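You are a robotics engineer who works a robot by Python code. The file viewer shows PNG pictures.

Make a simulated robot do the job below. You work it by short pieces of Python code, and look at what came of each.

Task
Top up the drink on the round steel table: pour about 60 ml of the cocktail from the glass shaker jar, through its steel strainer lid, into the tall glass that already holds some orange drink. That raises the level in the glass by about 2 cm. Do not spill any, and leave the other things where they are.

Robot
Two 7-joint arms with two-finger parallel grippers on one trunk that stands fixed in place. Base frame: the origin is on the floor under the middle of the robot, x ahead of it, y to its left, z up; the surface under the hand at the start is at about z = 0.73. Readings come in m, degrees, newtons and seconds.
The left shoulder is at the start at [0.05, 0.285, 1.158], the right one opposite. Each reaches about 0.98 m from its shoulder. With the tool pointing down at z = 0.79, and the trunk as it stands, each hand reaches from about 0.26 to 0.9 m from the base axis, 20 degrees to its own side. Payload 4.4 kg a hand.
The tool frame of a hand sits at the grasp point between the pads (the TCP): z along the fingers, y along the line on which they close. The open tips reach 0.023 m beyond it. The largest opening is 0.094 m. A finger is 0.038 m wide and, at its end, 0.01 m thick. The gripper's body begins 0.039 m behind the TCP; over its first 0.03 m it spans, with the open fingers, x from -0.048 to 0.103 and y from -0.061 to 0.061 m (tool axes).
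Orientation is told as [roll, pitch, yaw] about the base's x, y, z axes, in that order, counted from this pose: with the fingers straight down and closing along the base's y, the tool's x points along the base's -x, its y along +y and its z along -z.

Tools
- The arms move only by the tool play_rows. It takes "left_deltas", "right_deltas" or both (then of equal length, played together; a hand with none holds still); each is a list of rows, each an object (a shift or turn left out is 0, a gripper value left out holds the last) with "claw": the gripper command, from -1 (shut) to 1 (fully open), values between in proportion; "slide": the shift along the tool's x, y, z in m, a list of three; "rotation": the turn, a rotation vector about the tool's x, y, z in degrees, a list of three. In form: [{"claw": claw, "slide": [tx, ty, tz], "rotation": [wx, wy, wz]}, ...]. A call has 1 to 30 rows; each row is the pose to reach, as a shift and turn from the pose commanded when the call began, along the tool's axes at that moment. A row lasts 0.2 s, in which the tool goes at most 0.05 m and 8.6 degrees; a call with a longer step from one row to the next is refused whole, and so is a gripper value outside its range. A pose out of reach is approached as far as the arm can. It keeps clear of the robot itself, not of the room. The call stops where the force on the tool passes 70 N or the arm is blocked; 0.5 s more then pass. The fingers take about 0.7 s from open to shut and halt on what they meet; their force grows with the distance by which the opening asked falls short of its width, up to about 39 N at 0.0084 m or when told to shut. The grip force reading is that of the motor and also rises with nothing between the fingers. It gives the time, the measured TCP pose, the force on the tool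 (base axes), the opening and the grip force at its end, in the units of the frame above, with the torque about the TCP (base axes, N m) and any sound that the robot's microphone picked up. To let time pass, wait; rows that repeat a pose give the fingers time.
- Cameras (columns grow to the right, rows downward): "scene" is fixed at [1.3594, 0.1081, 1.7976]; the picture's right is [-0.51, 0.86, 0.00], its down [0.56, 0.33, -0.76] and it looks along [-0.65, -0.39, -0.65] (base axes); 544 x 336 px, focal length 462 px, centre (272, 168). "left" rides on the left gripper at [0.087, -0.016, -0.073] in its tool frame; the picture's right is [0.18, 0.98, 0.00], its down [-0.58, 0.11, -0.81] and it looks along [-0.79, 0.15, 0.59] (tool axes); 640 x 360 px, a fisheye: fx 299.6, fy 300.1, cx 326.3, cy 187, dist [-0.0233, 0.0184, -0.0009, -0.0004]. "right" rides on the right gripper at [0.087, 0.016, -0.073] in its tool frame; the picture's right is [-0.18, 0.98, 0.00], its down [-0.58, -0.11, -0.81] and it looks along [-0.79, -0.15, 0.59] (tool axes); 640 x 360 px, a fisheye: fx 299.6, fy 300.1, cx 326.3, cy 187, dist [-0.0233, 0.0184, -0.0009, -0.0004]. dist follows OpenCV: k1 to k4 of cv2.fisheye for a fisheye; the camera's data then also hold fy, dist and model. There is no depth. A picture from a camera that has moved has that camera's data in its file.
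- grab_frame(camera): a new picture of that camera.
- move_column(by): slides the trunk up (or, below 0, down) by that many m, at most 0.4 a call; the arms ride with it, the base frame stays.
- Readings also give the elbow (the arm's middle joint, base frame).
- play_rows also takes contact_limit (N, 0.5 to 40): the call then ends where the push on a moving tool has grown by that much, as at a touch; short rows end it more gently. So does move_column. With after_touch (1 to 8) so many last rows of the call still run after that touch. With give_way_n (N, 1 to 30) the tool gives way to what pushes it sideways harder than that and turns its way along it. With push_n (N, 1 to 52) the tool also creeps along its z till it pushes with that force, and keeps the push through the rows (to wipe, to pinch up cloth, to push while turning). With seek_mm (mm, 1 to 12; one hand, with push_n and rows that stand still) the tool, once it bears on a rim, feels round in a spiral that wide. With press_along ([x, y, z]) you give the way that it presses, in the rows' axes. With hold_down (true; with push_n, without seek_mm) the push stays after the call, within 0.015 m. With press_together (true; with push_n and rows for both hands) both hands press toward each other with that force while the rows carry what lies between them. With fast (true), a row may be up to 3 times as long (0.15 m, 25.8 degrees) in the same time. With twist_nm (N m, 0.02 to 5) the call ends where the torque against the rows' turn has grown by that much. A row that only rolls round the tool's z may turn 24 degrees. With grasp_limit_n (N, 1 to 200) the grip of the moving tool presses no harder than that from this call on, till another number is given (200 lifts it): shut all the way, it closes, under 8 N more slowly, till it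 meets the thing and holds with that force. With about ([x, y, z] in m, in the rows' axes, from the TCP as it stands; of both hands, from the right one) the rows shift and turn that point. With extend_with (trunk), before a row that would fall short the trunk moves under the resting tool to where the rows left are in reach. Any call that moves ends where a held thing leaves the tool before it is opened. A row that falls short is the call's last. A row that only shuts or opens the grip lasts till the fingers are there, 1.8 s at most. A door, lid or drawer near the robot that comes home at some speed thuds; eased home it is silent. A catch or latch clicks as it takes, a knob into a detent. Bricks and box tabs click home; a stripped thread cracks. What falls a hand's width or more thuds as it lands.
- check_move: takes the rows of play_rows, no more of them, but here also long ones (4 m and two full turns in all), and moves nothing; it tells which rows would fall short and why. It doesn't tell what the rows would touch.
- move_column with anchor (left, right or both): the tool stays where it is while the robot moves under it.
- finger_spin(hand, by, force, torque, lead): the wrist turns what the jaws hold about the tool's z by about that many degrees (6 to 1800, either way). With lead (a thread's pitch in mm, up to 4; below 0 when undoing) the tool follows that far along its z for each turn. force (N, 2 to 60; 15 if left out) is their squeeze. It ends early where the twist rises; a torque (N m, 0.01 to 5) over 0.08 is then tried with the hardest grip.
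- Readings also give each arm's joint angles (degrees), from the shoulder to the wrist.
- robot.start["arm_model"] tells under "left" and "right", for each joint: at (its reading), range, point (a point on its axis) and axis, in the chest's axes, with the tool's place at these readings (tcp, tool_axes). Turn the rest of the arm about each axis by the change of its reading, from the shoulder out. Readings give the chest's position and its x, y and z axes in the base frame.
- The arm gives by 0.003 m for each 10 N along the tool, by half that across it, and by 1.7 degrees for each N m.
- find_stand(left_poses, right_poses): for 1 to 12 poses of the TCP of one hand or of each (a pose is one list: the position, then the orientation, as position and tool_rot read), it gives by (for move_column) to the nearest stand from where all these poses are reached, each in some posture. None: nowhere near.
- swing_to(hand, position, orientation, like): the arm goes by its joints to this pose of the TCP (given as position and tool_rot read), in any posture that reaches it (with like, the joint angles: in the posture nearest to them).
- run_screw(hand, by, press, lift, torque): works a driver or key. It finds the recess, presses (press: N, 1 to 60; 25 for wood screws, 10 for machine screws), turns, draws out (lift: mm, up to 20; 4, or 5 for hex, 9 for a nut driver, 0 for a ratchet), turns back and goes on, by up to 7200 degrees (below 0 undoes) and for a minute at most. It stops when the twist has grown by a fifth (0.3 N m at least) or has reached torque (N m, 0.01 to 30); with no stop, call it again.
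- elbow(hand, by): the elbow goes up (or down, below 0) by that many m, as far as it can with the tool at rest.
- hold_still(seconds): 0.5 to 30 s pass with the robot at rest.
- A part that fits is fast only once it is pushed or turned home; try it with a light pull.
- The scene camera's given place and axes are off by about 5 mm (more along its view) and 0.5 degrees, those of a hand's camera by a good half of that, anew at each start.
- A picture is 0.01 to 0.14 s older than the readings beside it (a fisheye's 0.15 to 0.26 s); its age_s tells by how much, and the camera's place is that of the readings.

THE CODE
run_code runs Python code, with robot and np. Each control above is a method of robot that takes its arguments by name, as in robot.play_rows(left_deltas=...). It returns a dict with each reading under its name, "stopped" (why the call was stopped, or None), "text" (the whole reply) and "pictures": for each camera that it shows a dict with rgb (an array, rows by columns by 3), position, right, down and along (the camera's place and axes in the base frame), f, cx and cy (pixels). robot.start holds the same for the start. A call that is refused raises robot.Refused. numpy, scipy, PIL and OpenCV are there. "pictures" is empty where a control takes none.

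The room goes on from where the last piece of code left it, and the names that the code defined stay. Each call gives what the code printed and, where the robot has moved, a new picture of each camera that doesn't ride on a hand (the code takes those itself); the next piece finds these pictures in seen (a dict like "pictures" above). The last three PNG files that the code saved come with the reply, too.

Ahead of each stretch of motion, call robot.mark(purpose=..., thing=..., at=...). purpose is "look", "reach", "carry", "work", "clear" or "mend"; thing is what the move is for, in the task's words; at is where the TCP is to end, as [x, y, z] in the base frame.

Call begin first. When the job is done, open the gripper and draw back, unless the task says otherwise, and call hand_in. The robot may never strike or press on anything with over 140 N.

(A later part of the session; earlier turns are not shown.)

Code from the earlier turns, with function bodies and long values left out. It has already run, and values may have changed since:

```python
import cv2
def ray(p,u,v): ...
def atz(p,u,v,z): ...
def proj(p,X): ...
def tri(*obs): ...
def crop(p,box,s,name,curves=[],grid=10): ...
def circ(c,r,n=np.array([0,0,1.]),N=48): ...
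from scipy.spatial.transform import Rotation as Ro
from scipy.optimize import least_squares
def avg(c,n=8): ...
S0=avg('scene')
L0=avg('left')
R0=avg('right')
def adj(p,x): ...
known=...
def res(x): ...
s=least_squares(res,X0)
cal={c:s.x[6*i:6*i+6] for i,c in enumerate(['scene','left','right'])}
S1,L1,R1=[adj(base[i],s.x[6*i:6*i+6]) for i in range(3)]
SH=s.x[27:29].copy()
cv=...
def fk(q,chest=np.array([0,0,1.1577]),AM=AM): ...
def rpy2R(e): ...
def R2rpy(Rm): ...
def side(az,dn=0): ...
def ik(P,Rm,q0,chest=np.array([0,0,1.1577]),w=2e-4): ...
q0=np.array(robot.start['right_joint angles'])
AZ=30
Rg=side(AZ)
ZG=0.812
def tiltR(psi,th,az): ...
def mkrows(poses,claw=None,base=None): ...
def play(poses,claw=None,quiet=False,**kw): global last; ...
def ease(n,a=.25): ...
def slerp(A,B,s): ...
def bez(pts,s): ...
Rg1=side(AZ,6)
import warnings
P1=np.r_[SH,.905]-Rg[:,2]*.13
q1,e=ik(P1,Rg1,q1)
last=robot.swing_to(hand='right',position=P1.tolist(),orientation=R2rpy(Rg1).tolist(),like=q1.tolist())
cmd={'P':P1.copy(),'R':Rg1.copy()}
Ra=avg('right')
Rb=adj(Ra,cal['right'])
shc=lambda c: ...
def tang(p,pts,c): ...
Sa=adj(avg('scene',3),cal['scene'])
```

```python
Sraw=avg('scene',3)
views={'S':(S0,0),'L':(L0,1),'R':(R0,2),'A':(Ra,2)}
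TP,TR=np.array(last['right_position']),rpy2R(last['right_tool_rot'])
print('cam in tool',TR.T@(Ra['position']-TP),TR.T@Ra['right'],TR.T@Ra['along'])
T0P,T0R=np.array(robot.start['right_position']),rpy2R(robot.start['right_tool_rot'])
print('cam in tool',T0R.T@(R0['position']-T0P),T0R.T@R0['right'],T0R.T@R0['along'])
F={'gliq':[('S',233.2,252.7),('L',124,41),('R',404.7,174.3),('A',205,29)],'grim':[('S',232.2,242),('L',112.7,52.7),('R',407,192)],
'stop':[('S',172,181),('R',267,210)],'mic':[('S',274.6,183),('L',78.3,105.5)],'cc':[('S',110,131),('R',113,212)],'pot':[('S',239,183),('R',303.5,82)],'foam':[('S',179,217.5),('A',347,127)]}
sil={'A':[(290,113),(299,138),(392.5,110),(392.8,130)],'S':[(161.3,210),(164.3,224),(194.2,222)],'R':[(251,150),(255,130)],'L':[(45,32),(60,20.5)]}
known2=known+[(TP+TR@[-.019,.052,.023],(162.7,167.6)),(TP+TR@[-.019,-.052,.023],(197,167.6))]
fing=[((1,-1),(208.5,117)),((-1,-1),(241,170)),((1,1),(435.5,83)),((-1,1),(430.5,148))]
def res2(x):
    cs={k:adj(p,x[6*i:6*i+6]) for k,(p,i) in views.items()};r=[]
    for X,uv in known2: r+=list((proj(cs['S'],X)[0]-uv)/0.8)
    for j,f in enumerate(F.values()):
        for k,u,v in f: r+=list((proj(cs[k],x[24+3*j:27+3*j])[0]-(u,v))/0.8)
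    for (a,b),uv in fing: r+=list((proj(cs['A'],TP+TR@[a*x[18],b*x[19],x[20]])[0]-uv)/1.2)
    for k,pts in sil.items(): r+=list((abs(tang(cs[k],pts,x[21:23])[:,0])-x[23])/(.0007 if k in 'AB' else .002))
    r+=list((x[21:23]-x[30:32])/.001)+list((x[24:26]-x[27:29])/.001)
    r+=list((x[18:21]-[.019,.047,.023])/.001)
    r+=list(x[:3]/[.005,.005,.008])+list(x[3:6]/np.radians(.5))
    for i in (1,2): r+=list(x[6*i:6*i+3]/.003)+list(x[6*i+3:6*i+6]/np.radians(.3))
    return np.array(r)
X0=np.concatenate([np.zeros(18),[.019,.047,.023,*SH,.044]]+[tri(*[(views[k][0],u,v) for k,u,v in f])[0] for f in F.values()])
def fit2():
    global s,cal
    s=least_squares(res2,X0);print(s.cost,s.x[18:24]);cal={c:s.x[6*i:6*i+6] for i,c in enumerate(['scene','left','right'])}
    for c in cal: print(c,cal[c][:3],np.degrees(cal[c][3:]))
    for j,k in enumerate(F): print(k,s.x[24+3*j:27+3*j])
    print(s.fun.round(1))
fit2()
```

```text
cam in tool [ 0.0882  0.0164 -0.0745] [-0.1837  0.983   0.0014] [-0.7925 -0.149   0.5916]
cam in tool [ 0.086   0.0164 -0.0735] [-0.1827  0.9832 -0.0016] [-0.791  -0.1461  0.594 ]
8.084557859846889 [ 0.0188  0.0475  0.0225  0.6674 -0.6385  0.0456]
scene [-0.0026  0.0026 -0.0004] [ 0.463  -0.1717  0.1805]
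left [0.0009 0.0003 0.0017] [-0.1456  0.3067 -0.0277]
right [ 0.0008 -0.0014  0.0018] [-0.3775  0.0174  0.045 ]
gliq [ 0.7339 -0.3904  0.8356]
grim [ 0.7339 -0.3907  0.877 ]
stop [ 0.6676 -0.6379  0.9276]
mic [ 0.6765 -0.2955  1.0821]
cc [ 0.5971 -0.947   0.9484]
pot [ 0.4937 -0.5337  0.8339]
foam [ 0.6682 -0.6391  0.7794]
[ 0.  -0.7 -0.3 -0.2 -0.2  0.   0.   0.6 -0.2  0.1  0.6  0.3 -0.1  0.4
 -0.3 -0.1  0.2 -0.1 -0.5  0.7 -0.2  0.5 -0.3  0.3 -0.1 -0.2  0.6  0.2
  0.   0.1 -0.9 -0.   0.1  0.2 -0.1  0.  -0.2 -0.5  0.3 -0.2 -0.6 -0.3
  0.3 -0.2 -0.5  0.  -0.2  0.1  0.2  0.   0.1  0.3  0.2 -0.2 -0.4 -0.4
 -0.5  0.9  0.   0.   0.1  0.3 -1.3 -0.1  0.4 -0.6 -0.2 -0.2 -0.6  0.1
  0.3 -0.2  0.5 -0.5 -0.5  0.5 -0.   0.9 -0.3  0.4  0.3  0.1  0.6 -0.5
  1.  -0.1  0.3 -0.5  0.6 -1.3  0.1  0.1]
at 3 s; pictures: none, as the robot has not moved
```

```python
SH=np.array([.6675,-.6383]);G=np.array([.7339,-.3906]);ZG=.810
P2=np.r_[SH,ZG]-Rg[:,2]*.06
path=[(bez([cmd['P'],np.r_[SH,ZG+.005]-Rg[:,2]*.11,P2],s_),slerp(cmd['R'],Rg,min(1,s_*1.3))) for s_ in ease(8,.35)]
play(path,claw=1,contact_limit=None) if False else play(path,claw=1)
Rc=avg('right');Rd=adj(Rc,cal['right'])
shc=lambda c,r=.045:[(circ([*c,z],r,N=96),'red') for z in (.74,.78,.81,.84)]
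crop(Rd,(0,0,640,360),2,'a.png',grid=50)
crop(Rd,(190,0,490,240),5,'b.png',shc(SH))
```

```text
time_s: 4.9
left_position: [0.5872, -0.0568, 1.2092]
left_tool_rot: [0.0, 0.0, 0.0]
left_force: [0.0, -0.4, -0.1]
left_wrist_torque: [0.02, 0.03, 0.01]
left_gripper_width: 0.0941
left_grip_force: 0.1
left_joint angles: [98.8, 4.3, -71.5, 76.0, -85.7, 110.7, -106.1]
left_elbow: [0.4606, 0.2962, 1.2279]
right_position: [0.6148, -0.6687, 0.8107]
right_tool_rot: [173.3, 90.0, 23.3]
right_force: [-0.7, 0.0, -0.1]
right_wrist_torque: [0.02, -0.03, 0.0]
right_gripper_width: 0.094
right_grip_force: 0.2
right_joint angles: [21.5, 66.4, -43.5, 63.2, 15.6, 47.7, -128.0]
right_elbow: [0.1341, -0.6646, 0.9963]
right joints allow a turn about the tool's z of: [310.0, -70.0]
trunk travel left (down, up): [-0.237, 0.326]
chest position: [0.0003, -0.0004, 1.1576]
chest axes: [[1.0, 0.0, -0.0001], [0.0, 1.0, 0.0], [0.0001, 0.0, 1.0]]
aim [ 0.6155 -0.6683  0.81  ] [150.  90.   0.] rot err [ 0. -0.  0.]
at 5 s; pictures: scene, a.png, b.png
```

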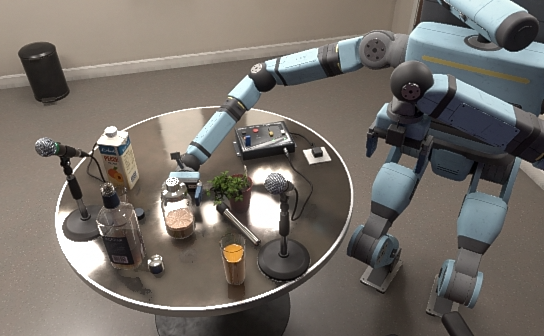

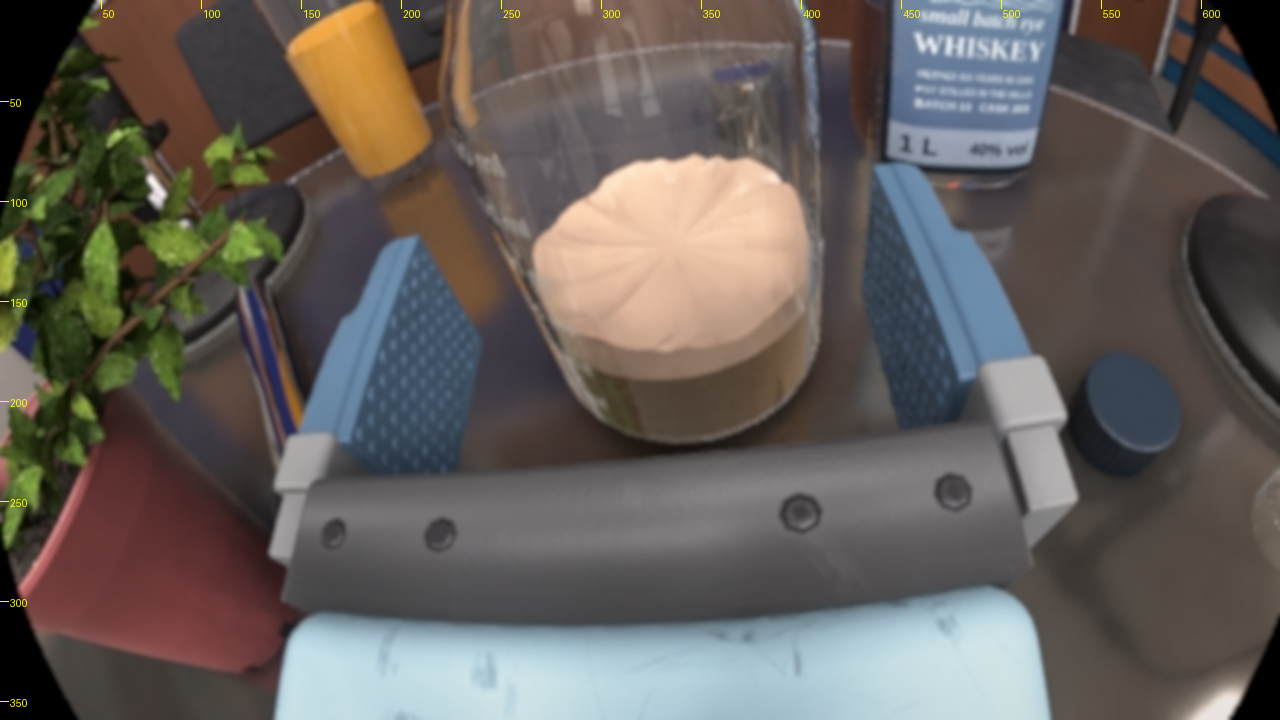

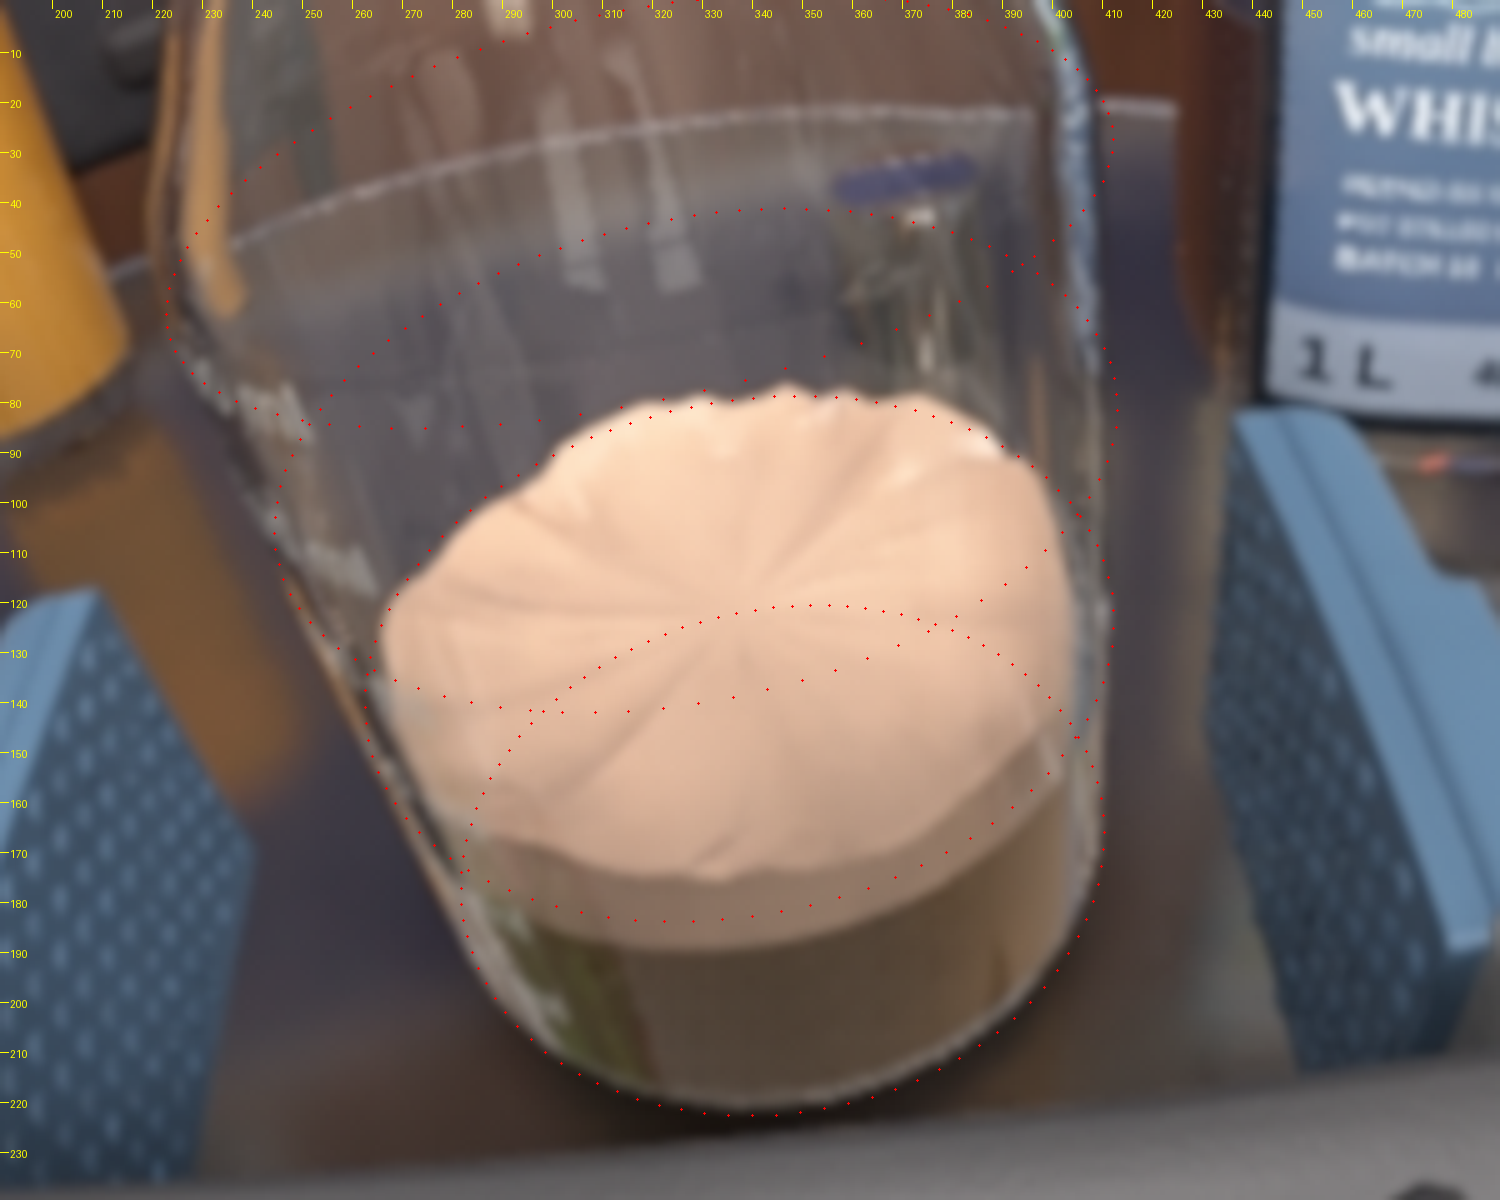

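```python
TP2,TR2=np.array(last['right_position']),rpy2R(last['right_tool_rot'])
print('cam in tool',TR2.T@(Rc['position']-TP2),TR2.T@Rc['right'],TR2.T@Rc['along'])
t=tang(Rd,[(234,89),(246,115),(275,176),(409,70),(410,100),(410,160)],SH);print(t)
off=t[:,0].mean();print(off)
assert abs(off)<.0015
SH=SH-Rg[:2,1]*off
Pg=np.r_[SH,ZG]-Rg[:,2]*.009
path=[(cmd['P']+(Pg-cmd['P'])*s_,Rg) for s_ in ease(6,.2)]
play(path,claw=1,contact_limit=3)
Re=adj(avg('right'),cal['right'])
crop(Re,(100,0,560,300),3,'b.png',shc(SH),grid=20)
```

```text
cam in tool [ 0.087   0.0161 -0.0741] [-0.1831  0.983   0.0034] [-0.7924 -0.1496  0.5914]
[[ 0.0448  0.8281]
 [ 0.045   0.8116]
 [ 0.0457  0.762 ]
 [-0.043   0.8161]
 [-0.0435  0.7973]
 [-0.0445  0.7488]]
0.0007583126153956772
time_s: 7.5
left_position: [0.5871, -0.0569, 1.2093]
left_tool_rot: [0.0, 0.0, 0.0]
left_force: [-0.1, 0.8, -0.4]
left_wrist_torque: [-0.02, 0.01, 0.01]
left_gripper_width: 0.0941
left_grip_force: 0.1
left_joint angles: [98.9, 4.3, -71.5, 75.9, -85.7, 110.7, -106.1]
left_elbow: [0.4606, 0.2962, 1.2279]
right_position: [0.6586, -0.6412, 0.8103]
right_tool_rot: [-173.2, 90.0, 36.9]
right_force: [0.0, -0.5, 0.3]
right_wrist_torque: [0.01, 0.03, -0.01]
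right_gripper_width: 0.094
right_grip_force: 0.1
right_joint angles: [29.2, 61.9, -47.8, 60.0, 12.3, 44.9, -126.1]
right_elbow: [0.1678, -0.6497, 0.9797]
right joints allow a turn about the tool's z of: [310.0, -70.0]
trunk travel left (down, up): [-0.237, 0.326]
chest position: [0.0002, -0.0004, 1.1575]
chest axes: [[1.0, 0.0, 0.0], [0.0, 1.0, 0.0], [0.0, 0.0, 1.0]]
aim [ 0.6593 -0.6421  0.81  ] [150.  90.   0.] rot err [ 0.  -0.   0.1]
at 7 s; pictures: scene, b.png
```

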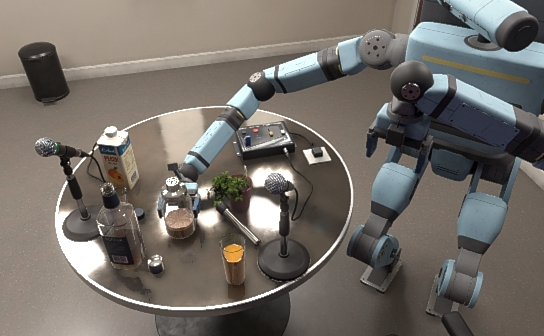

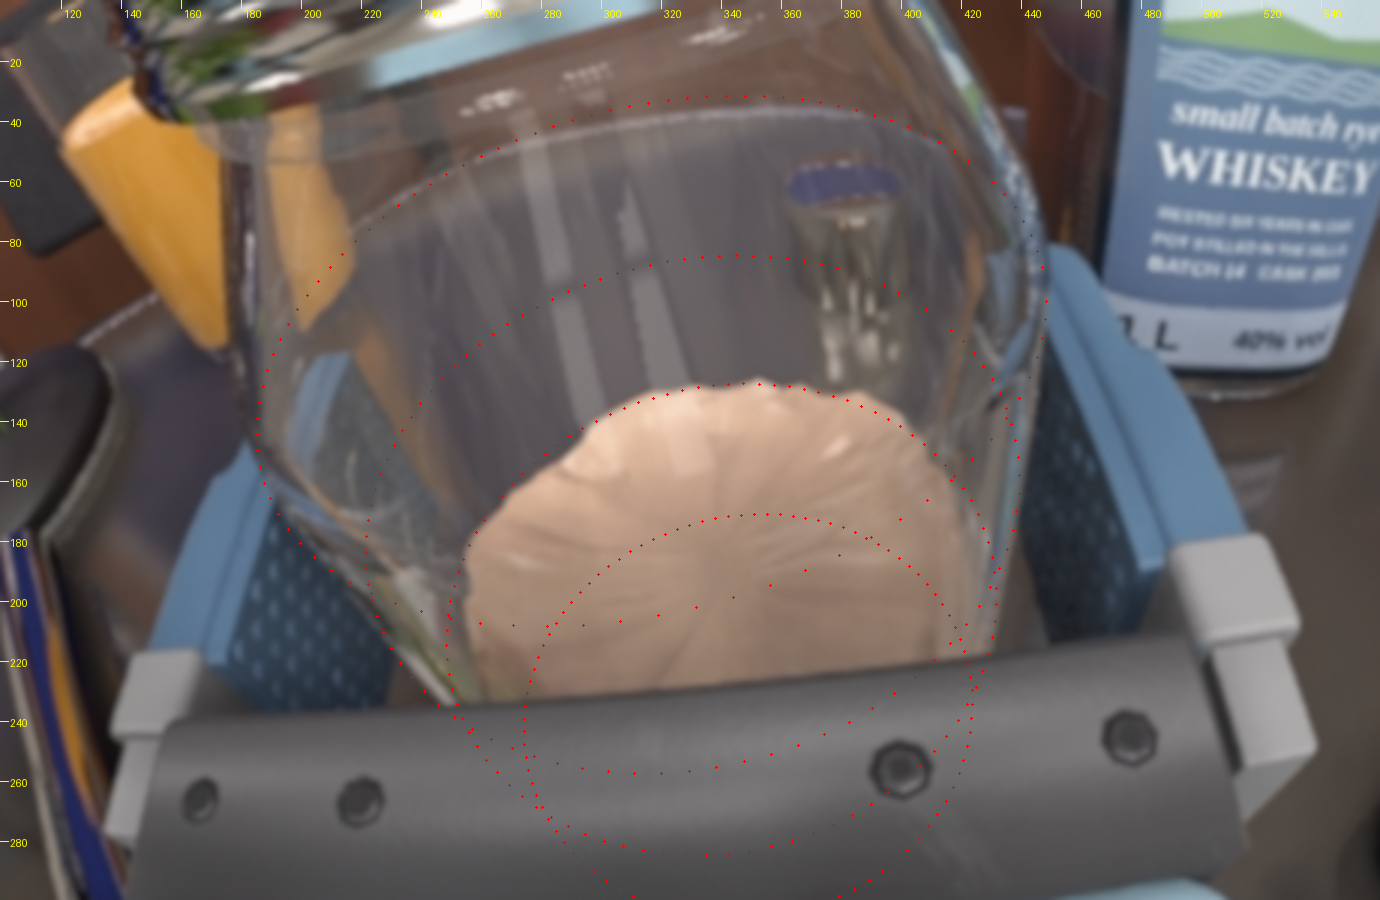

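```python
play([(Pg,Rg)],claw=-1)
Rheld=adj(avg('right'),cal['right'])
crop(Rheld,(100,0,560,300),3,'b.png',shc(SH),grid=20)
Sa=adj(avg('scene',3),cal['scene'])
prof=[(.73,.040),(.74,.0445),(.84,.0445),(.878,.036),(.897,.036),(.906,.0175),(.9276,.017)]
crop(Sa,(140,165,270,295),8,'a.png',[(circ([*SH,z],r),'red') for z,r in prof]+[(circ([*G,.877],.033),'red'),(circ([*G,.8356],.029),'cyan')])
```

```text
time_s: 8.4
left_position: [0.5872, -0.0569, 1.2092]
left_tool_rot: [0.0, 0.0, 0.0]
left_force: [0.4, 0.1, 0.4]
left_mean force: [0.23, -0.06, 0.0]
left_wrist_torque: [-0.04, 0.03, -0.01]
left_gripper_width: 0.0941
left_grip_force: 0.1
left_joint angles: [98.8, 4.3, -71.5, 75.9, -85.7, 110.7, -106.1]
left_elbow: [0.4606, 0.2962, 1.2279]
right_position: [0.6587, -0.6414, 0.8103]
right_tool_rot: [-132.9, 89.9, 77.1]
right_force: [-0.4, 0.4, -0.1]
right_mean force: [0.11, -0.09, -0.2]
right_wrist_torque: [-0.01, -0.03, 0.04]
right_gripper_width: 0.0887
right_grip_force: 39.1
right_joint angles: [29.2, 61.9, -47.8, 60.0, 12.3, 44.9, -126.0]
right_elbow: [0.1678, -0.6497, 0.9797]
right joints allow a turn about the tool's z of: [310.0, -70.0]
trunk travel left (down, up): [-0.237, 0.326]
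chest position: [0.0002, -0.0004, 1.1575]
chest axes: [[1.0, 0.0, 0.0], [0.0, 1.0, 0.0], [0.0, 0.0, 1.0]]
aim [ 0.6593 -0.6421  0.81  ] [150.  90.   0.] rot err [ 0.0975 -0.0223  0.    ]
at 8 s; pictures: scene, b.png, a.png
```

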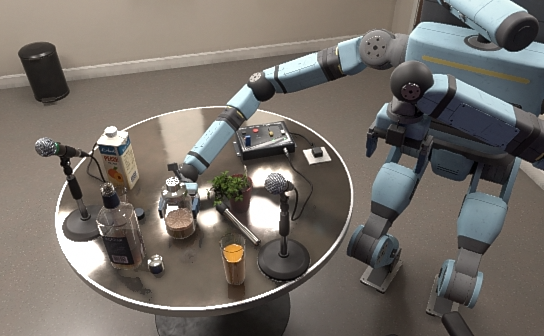

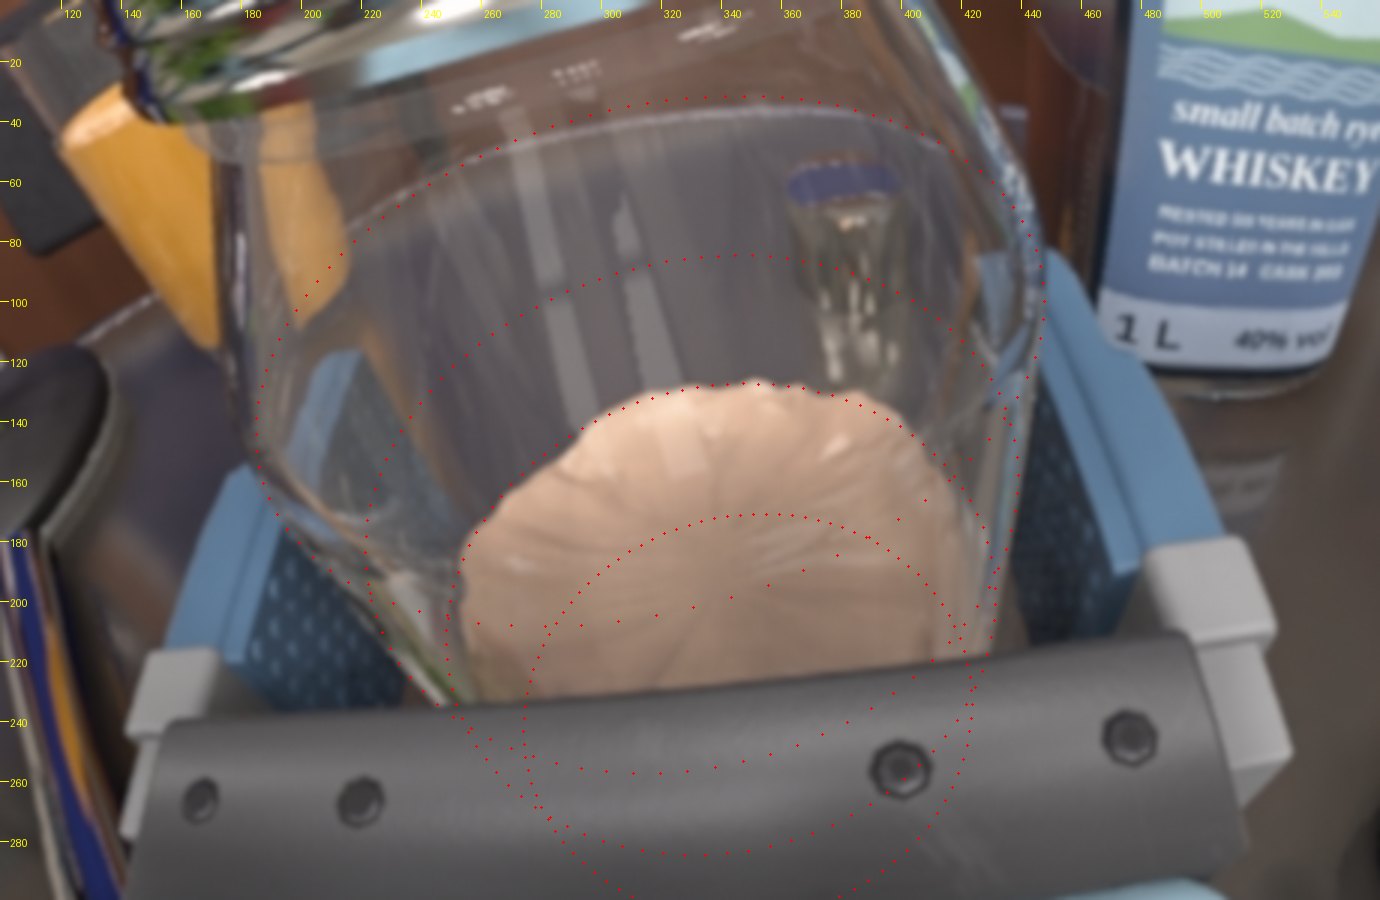

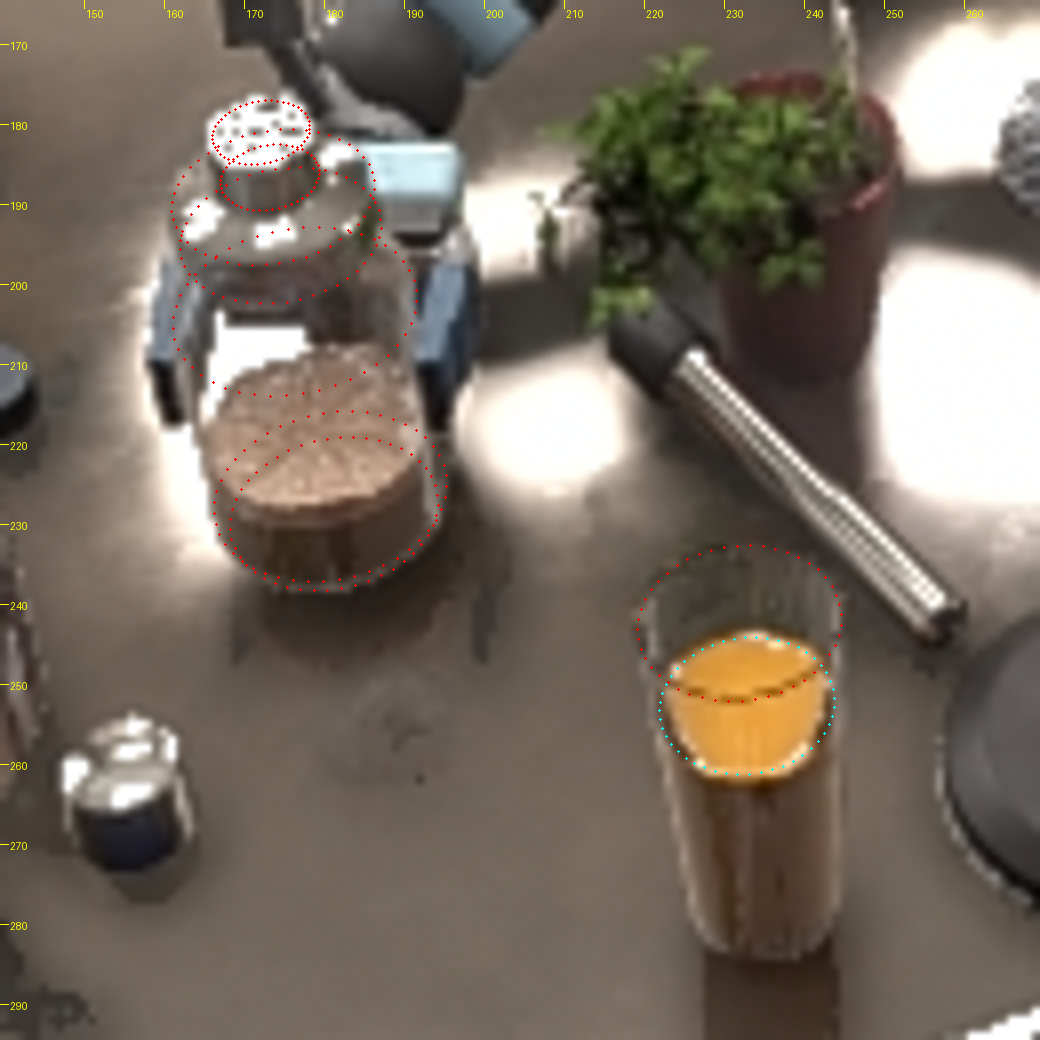

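```python
OFF=np.array(last['right_position'])-cmd['P']; cmd['P']=cmd['P']+OFF; Pg=cmd['P'].copy()
PSI=100;AZP=60;dP=np.array([np.cos(np.radians(PSI)),np.sin(np.radians(PSI)),0]);ZR=.877
top_t=np.array([.1173,0,.009])
def lip_of(P,Rm):
    u=Rm[:,0];dn=np.array([0,0,-1.])+u*u[2];dn/=np.linalg.norm(dn);return P+Rm@top_t+dn*.017
def pourpose(th,back=.011,dz=0):
    Rm=tiltR(PSI,th,AZP);h=np.interp(th,[60,70,88,100],[.046,.040,.027,.022])+dz
    lip=np.r_[G,ZR+h]-dP*back
    return lip-lip_of(np.zeros(3),Rm),Rm
# inner volume model
zz=np.arange(.736,.9276,.001);rr=np.interp(zz,[.736,.742,.84,.875,.896,.905,.9276],[.038,.0415,.0415,.032,.032,.016,.016])
def vkeep(th,head=0,rl=.014):
    t=np.radians(th);d=((zz-.9276)*np.cos(t)+rl*np.sin(t)-head)/np.sin(t);c=np.clip(d/rr,-1,1)
    return (rr**2*(np.arccos(c)-c*np.sqrt(1-c*c))).sum()*.001*1e6
print('V',np.pi*(rr[zz<.772]**2).sum()*1e3,[(th,round(vkeep(th))) for th in (60,70,80,85,88,90,92,94,96,100)])
jar=np.vstack([circ([z-.8103,0,.009],np.interp(z,*zip(*prof)),[1,0,0],24) for z in np.linspace(.73,.9276,41)])
def boxpts(a,b,st=.012): return np.array(np.meshgrid(*[np.linspace(a[i],b[i],int((b[i]-a[i])/st)+2) for i in range(3)])).reshape(3,-1).T
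hand=np.vstack([boxpts([-.035,-.063,-.10],[.035,.063,-.039]),boxpts([-.048,-.02,-.08],[.103,.035,-.045]),boxpts([-.019,-.063,-.04],[.019,.063,.023]),boxpts([-.04,-.04,-.2],[.04,.04,-.1])])
def cyl(c,r,z0,z1): return lambda X:np.hypot(np.maximum(np.linalg.norm(X[:,:2]-c,axis=1)-r,0),np.maximum(np.maximum(X[:,2]-z1,z0-X[:,2]),0)).min()
obs=dict(glass=cyl(G,.034,.73,ZR),plant=cyl([.565,-.525],.07,.80,.90),bottle=cyl([.832,-.70],.055,.73,1.0),mic=cyl([.665,-.295],.04,.73,1.11))
def clr(P,Rm):
    X=np.vstack([jar,hand])@Rm.T+P;return {k:round(float(f(X)),3) for k,f in obs.items()}
TH0=66;Pe,Re_=pourpose(TH0)
def sm(x): x=np.clip(x,0,1);return x*x*(3-2*x)
def carry(s_):
    P=bez([Pg,Pg+[0,0,.10],[Pe[0]+.005,Pe[1]-.06,Pe[2]+.02],Pe],s_)
    return P,tiltR(PSI,TH0*np.clip((s_-.15)/.85,0,1)**1.25,AZ+(AZP-AZ)*sm((s_-.1)/.8))
cpath=[carry(s_) for s_ in ease(24,.25)]
q=np.array(last['right_joint angles'])
for P,Rm in cpath[1::2]+[pourpose(t) for t in (75,85,90,95,100,105)]:
    q,e=ik(P,Rm,q);print(P,round(np.degrees(np.arccos(Rm[2,0]))),clr(P,Rm),q.round(0))
print(robot.check_move(right_deltas=mkrows(cpath+[pourpose(t) for t in (73,80,87,94,100,106)]))['text'])
```

```text
V 191.6849520738664 [(60, 759), (70, 678), (80, 473), (85, 345), (88, 270), (90, 221), (92, 174), (94, 131), (96, 91), (100, 35)]
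[ 0.6588 -0.6413  0.8158] 0 {'glass': 0.17, 'plant': 0.015, 'bottle': 0.068, 'mic': 0.241} [  29.   63.  -48.   61.   13.   44. -126.]
[ 0.6602 -0.6404  0.831 ] 0 {'glass': 0.169, 'plant': 0.015, 'bottle': 0.067, 'mic': 0.24} [  29.   64.  -48.   63.   13.   43. -125.]
[ 0.6658 -0.6364  0.8526] 0 {'glass': 0.163, 'plant': 0.014, 'bottle': 0.061, 'mic': 0.236} [  31.   65.  -48.   65.   12.   42. -123.]
[ 0.6768 -0.6281  0.8728] 6 {'glass': 0.152, 'plant': 0.012, 'bottle': 0.05, 'mic': 0.226} [  36.   66.  -51.   65.    5.   42. -122.]
[ 0.6909 -0.6164  0.8874] 14 {'glass': 0.139, 'plant': 0.013, 'bottle': 0.04, 'mic': 0.215} [  42.   65.  -56.   64.   -4.   44. -119.]
[ 0.7064 -0.602   0.8969] 22 {'glass': 0.125, 'plant': 0.018, 'bottle': 0.037, 'mic': 0.201} [  50.   64.  -61.   62.  -14.   47. -117.]
[ 0.7218 -0.5853  0.902 ] 31 {'glass': 0.104, 'plant': 0.024, 'bottle': 0.035, 'mic': 0.177} [  57.   62.  -66.   60.  -25.   49. -114.]
[ 0.7353 -0.567   0.9032] 40 {'glass': 0.082, 'plant': 0.029, 'bottle': 0.032, 'mic': 0.148} [  63.   61.  -71.   60.  -35.   50. -112.]
[ 0.7454 -0.5475  0.9012] 50 {'glass': 0.055, 'plant': 0.031, 'bottle': 0.037, 'mic': 0.122} [  67.   60.  -77.   63.  -46.   47. -108.]
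[ 0.7499 -0.5309  0.8976] 59 {'glass': 0.03, 'plant': 0.029, 'bottle': 0.046, 'mic': 0.101} [  71.   60.  -81.   66.  -56.   43. -103.]
[ 0.7506 -0.5209  0.8946] 64 {'glass': 0.016, 'plant': 0.025, 'bottle': 0.054, 'mic': 0.089} [ 73.  60. -85.  69. -63.  40. -99.]
[ 0.7504 -0.5175  0.8935] 66 {'glass': 0.011, 'plant': 0.024, 'bottle': 0.057, 'mic': 0.085} [ 73.  60. -86.  70. -65.  39. -97.]
[ 0.7509 -0.5201  0.9061] 75 {'glass': 0.011, 'plant': 0.031, 'bottle': 0.054, 'mic': 0.085} [ 78.  61. -90.  74. -78.  38. -90.]
[ 0.7508 -0.5196  0.9197] 85 {'glass': 0.011, 'plant': 0.038, 'bottle': 0.056, 'mic': 0.083} [ 81.  61. -93.  77. -93.  38. -81.]
[ 0.7505 -0.518   0.9271] 90 {'glass': 0.012, 'plant': 0.042, 'bottle': 0.058, 'mic': 0.082} [  83.   61.  -95.   79. -100.   39.  -77.]
[ 0.75   -0.5155  0.9351] 95 {'glass': 0.013, 'plant': 0.045, 'bottle': 0.059, 'mic': 0.08} [  84.   61.  -96.   81. -107.   41.  -73.]
[ 0.7495 -0.5121  0.9429] 100 {'glass': 0.014, 'plant': 0.049, 'bottle': 0.06, 'mic': 0.074} [  86.   61.  -96.   83. -114.   43.  -69.]
[ 0.7487 -0.5079  0.9524] 105 {'glass': 0.017, 'plant': 0.053, 'bottle': 0.063, 'mic': 0.065} [  87.   60.  -97.   85. -120.   46.  -67.]
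every row is in reach
at 8 s; pictures: scene
```

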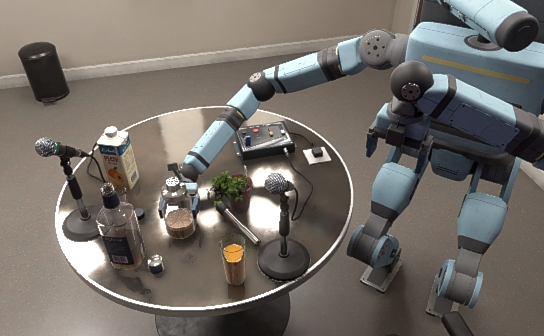

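```python
Pe,Re_=pourpose(TH0,dz=.007)
cpath=[carry(s_) for s_ in ease(24,.25)]
robot.mark(purpose='carry',thing='glass shaker jar',at=Pe.tolist())
play(cpath)
def held_curves(r):
    P,Rm=np.array(r['right_position']),rpy2R(r['right_tool_rot'])
    return [(circ([z-.8103,0,.009],rad,[1,0,0],32)@Rm.T+P,'red') for z,rad in prof[1:]]
def gl(z=.8356): return [(circ([*G,ZR],.033),'lime'),(circ([*G,z],.029),'cyan')]
def look(n=4,z=.8356,ov=True):
    global Sa,La,Rr
    Sa=adj(avg('scene',n),cal['scene']);La=adj(avg('left',n),cal['left']);Rr=adj(avg('right',n),cal['right'])
    c=held_curves(last)+gl(z) if ov else []
    crop(Sa,(130,150,280,295),7,'a.png',c);crop(La,(0,0,180,120),7,'b.png',c);crop(Rr,(100,0,560,300),2,'c.png',held_curves(last),grid=50)
look()
```

```text
time_s: 14.2
left_position: [0.5878, -0.0564, 1.2094]
left_tool_rot: [0.0, 0.1, 0.0]
left_force: [0.4, -0.1, -0.8]
left_wrist_torque: [-0.02, -0.04, 0.01]
left_gripper_width: 0.0941
left_grip_force: 0.1
left_joint angles: [98.8, 4.3, -71.5, 76.0, -85.7, 110.6, -106.1]
left_elbow: [0.4606, 0.2962, 1.2279]
right_position: [0.7513, -0.5183, 0.8994]
right_tool_rot: [39.7, 24.1, -80.3]
right_force: [0.0, -0.1, -6.4]
right_wrist_torque: [0.3, 0.11, 0.01]
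right_gripper_width: 0.0884
right_grip_force: 39.0
right_joint angles: [73.7, 60.0, -85.2, 70.5, -66.2, 39.4, -96.0]
right_elbow: [0.2665, -0.6401, 1.1003]
right joints allow a turn about the tool's z of: [300.0, -70.0]
trunk travel left (down, up): [-0.237, 0.326]
chest position: [0.0013, -0.0022, 1.1588]
chest axes: [[1.0, 0.0, -0.0008], [0.0, 1.0, 0.0006], [0.0008, -0.0006, 1.0]]
aim [ 0.7504 -0.5175  0.9005] [ 40.  24. -80.] rot err [ 0.0517  0.287  -0.1777]
at 14 s; pictures: scene, a.png, b.png, c.png
```

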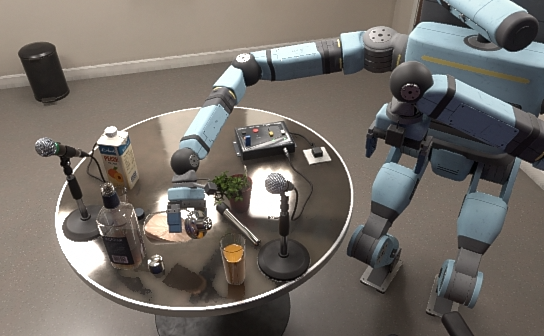

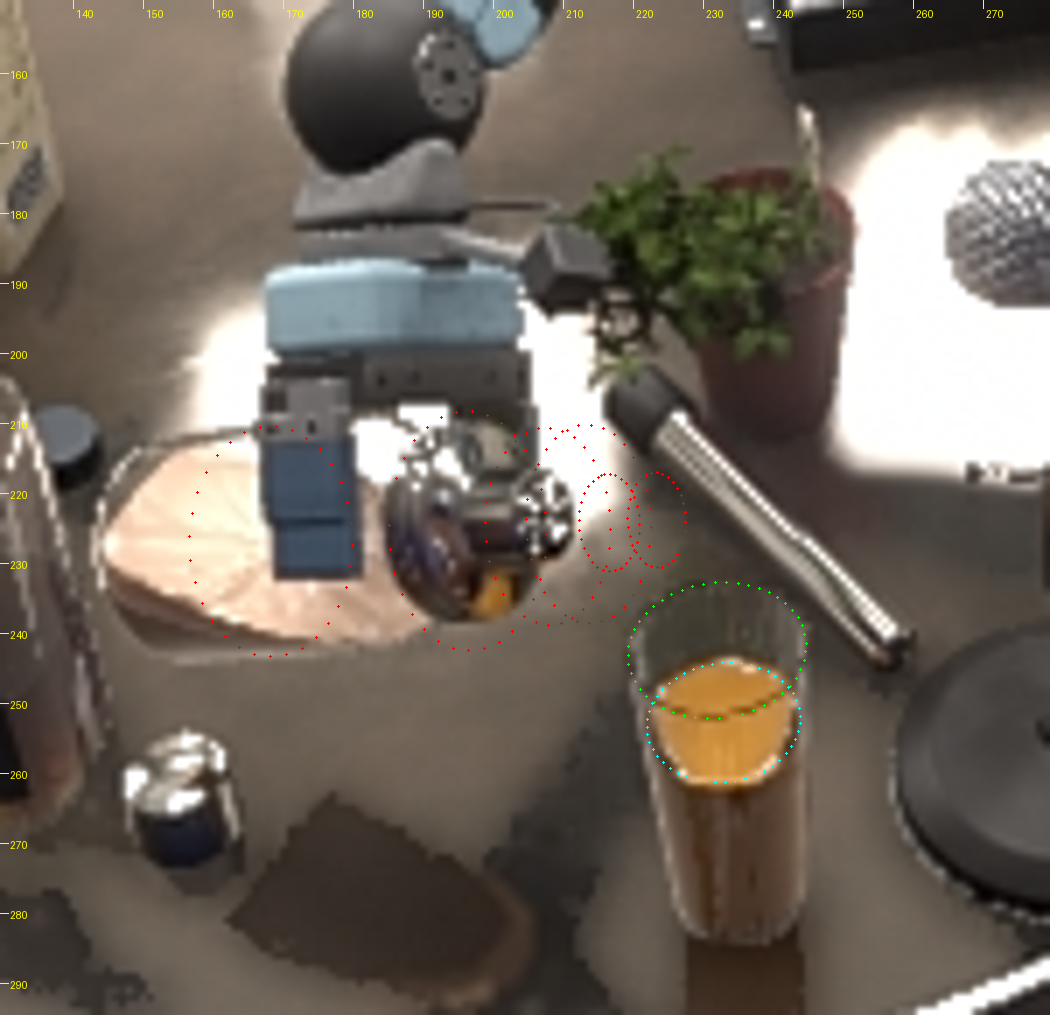

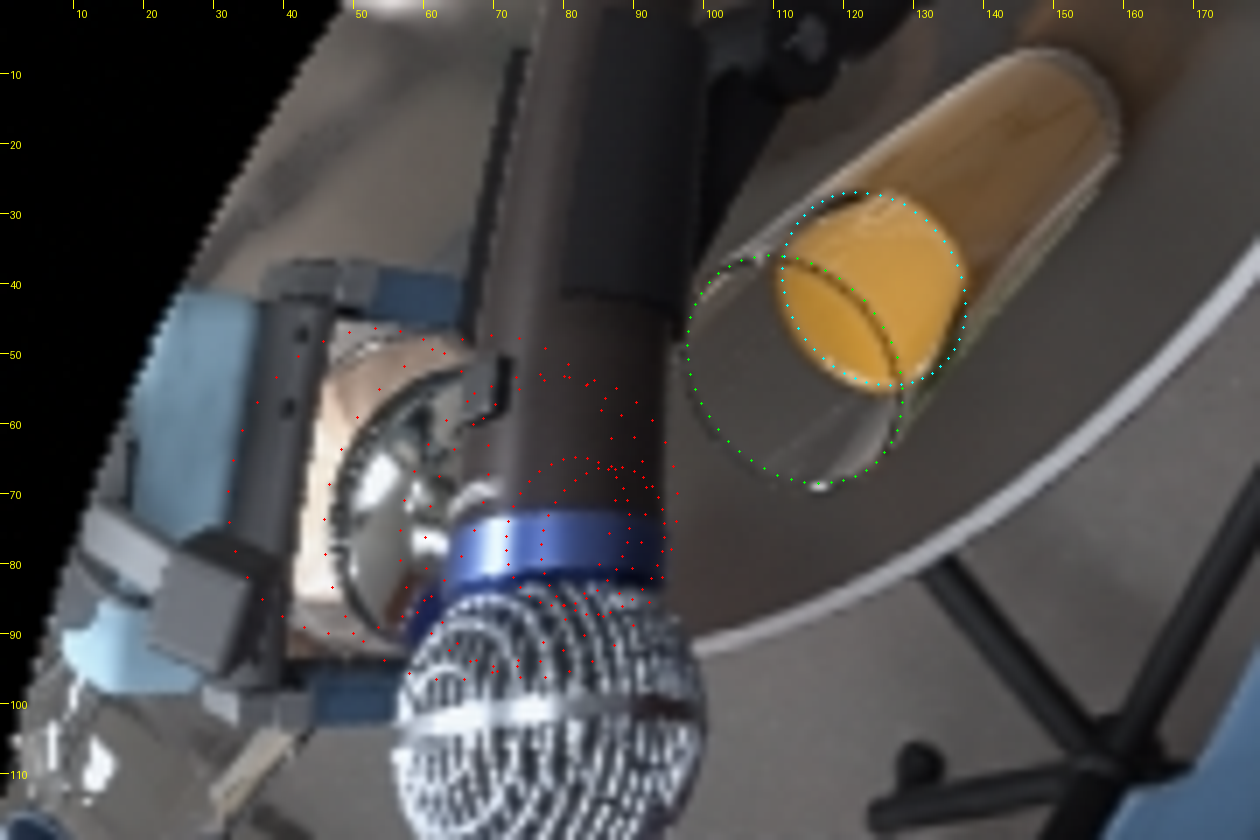

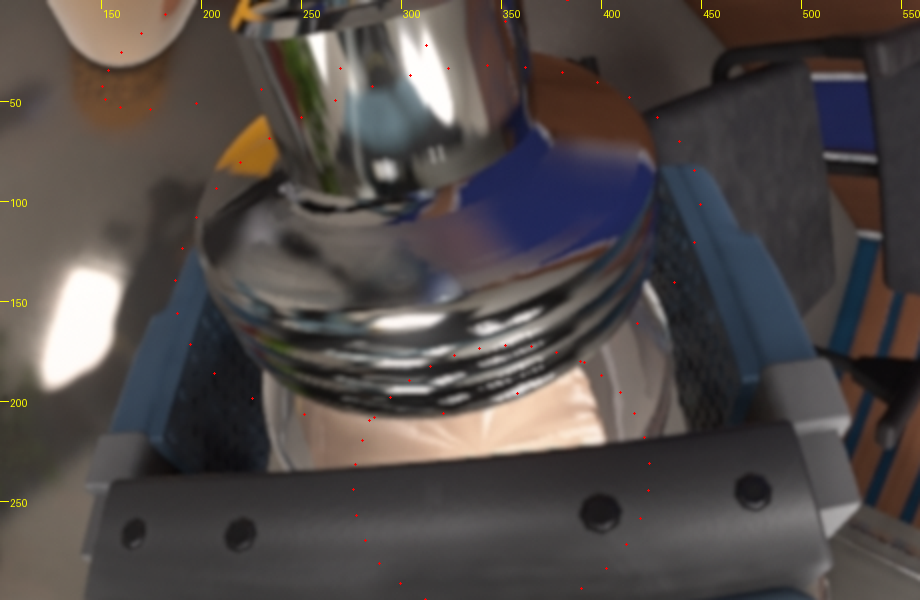

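```python
for i in range(2):
    r=robot.grab_frame(camera='right');print({k:v for k,v in r.items() if k!='pictures'})
    print(np.abs(cv2.GaussianBlur(r['pictures']['right']['rgb'].astype(float)-Rr['rgb'],(0,0),2)).max())
P,Rm=np.array(last['right_position']),rpy2R(last['right_tool_rot'])
Xt=Rm.T@(tri((Sa,207.3,222.7),(Rr,283,-15))[0]-P);print(Xt)
def hc(r,sl,ang=0,dz=0):
    P,Rm=np.array(r['right_position']),rpy2R(r['right_tool_rot']);Q=Ro.from_euler('y',ang,degrees=True).as_matrix()
    return [((circ([z-.8103-sl,0,0],rad,[1,0,0],64)@Q.T+[0,0,.009+dz])@Rm.T+P,'red') for z,rad in prof]
crop(Sa,(130,180,230,260),12,'a.png',hc(last,.047))
crop(Rr,(100,0,560,300),3,'b.png',hc(last,.047),grid=20)
crop(adj(Ra,cal['right']),(250,0,420,200),6,'c.png',[(circ([*SH,z],r),'red') for z,r in prof])
```

```text
{'stopped': None, 'text': 'taken', 'taken': ''}
4.437484260178054
{'stopped': None, 'text': 'taken', 'taken': ''}
29.924709485500482
[0.0678 0.0021 0.0039]
at 14 s; pictures: a.png, b.png, c.png
```

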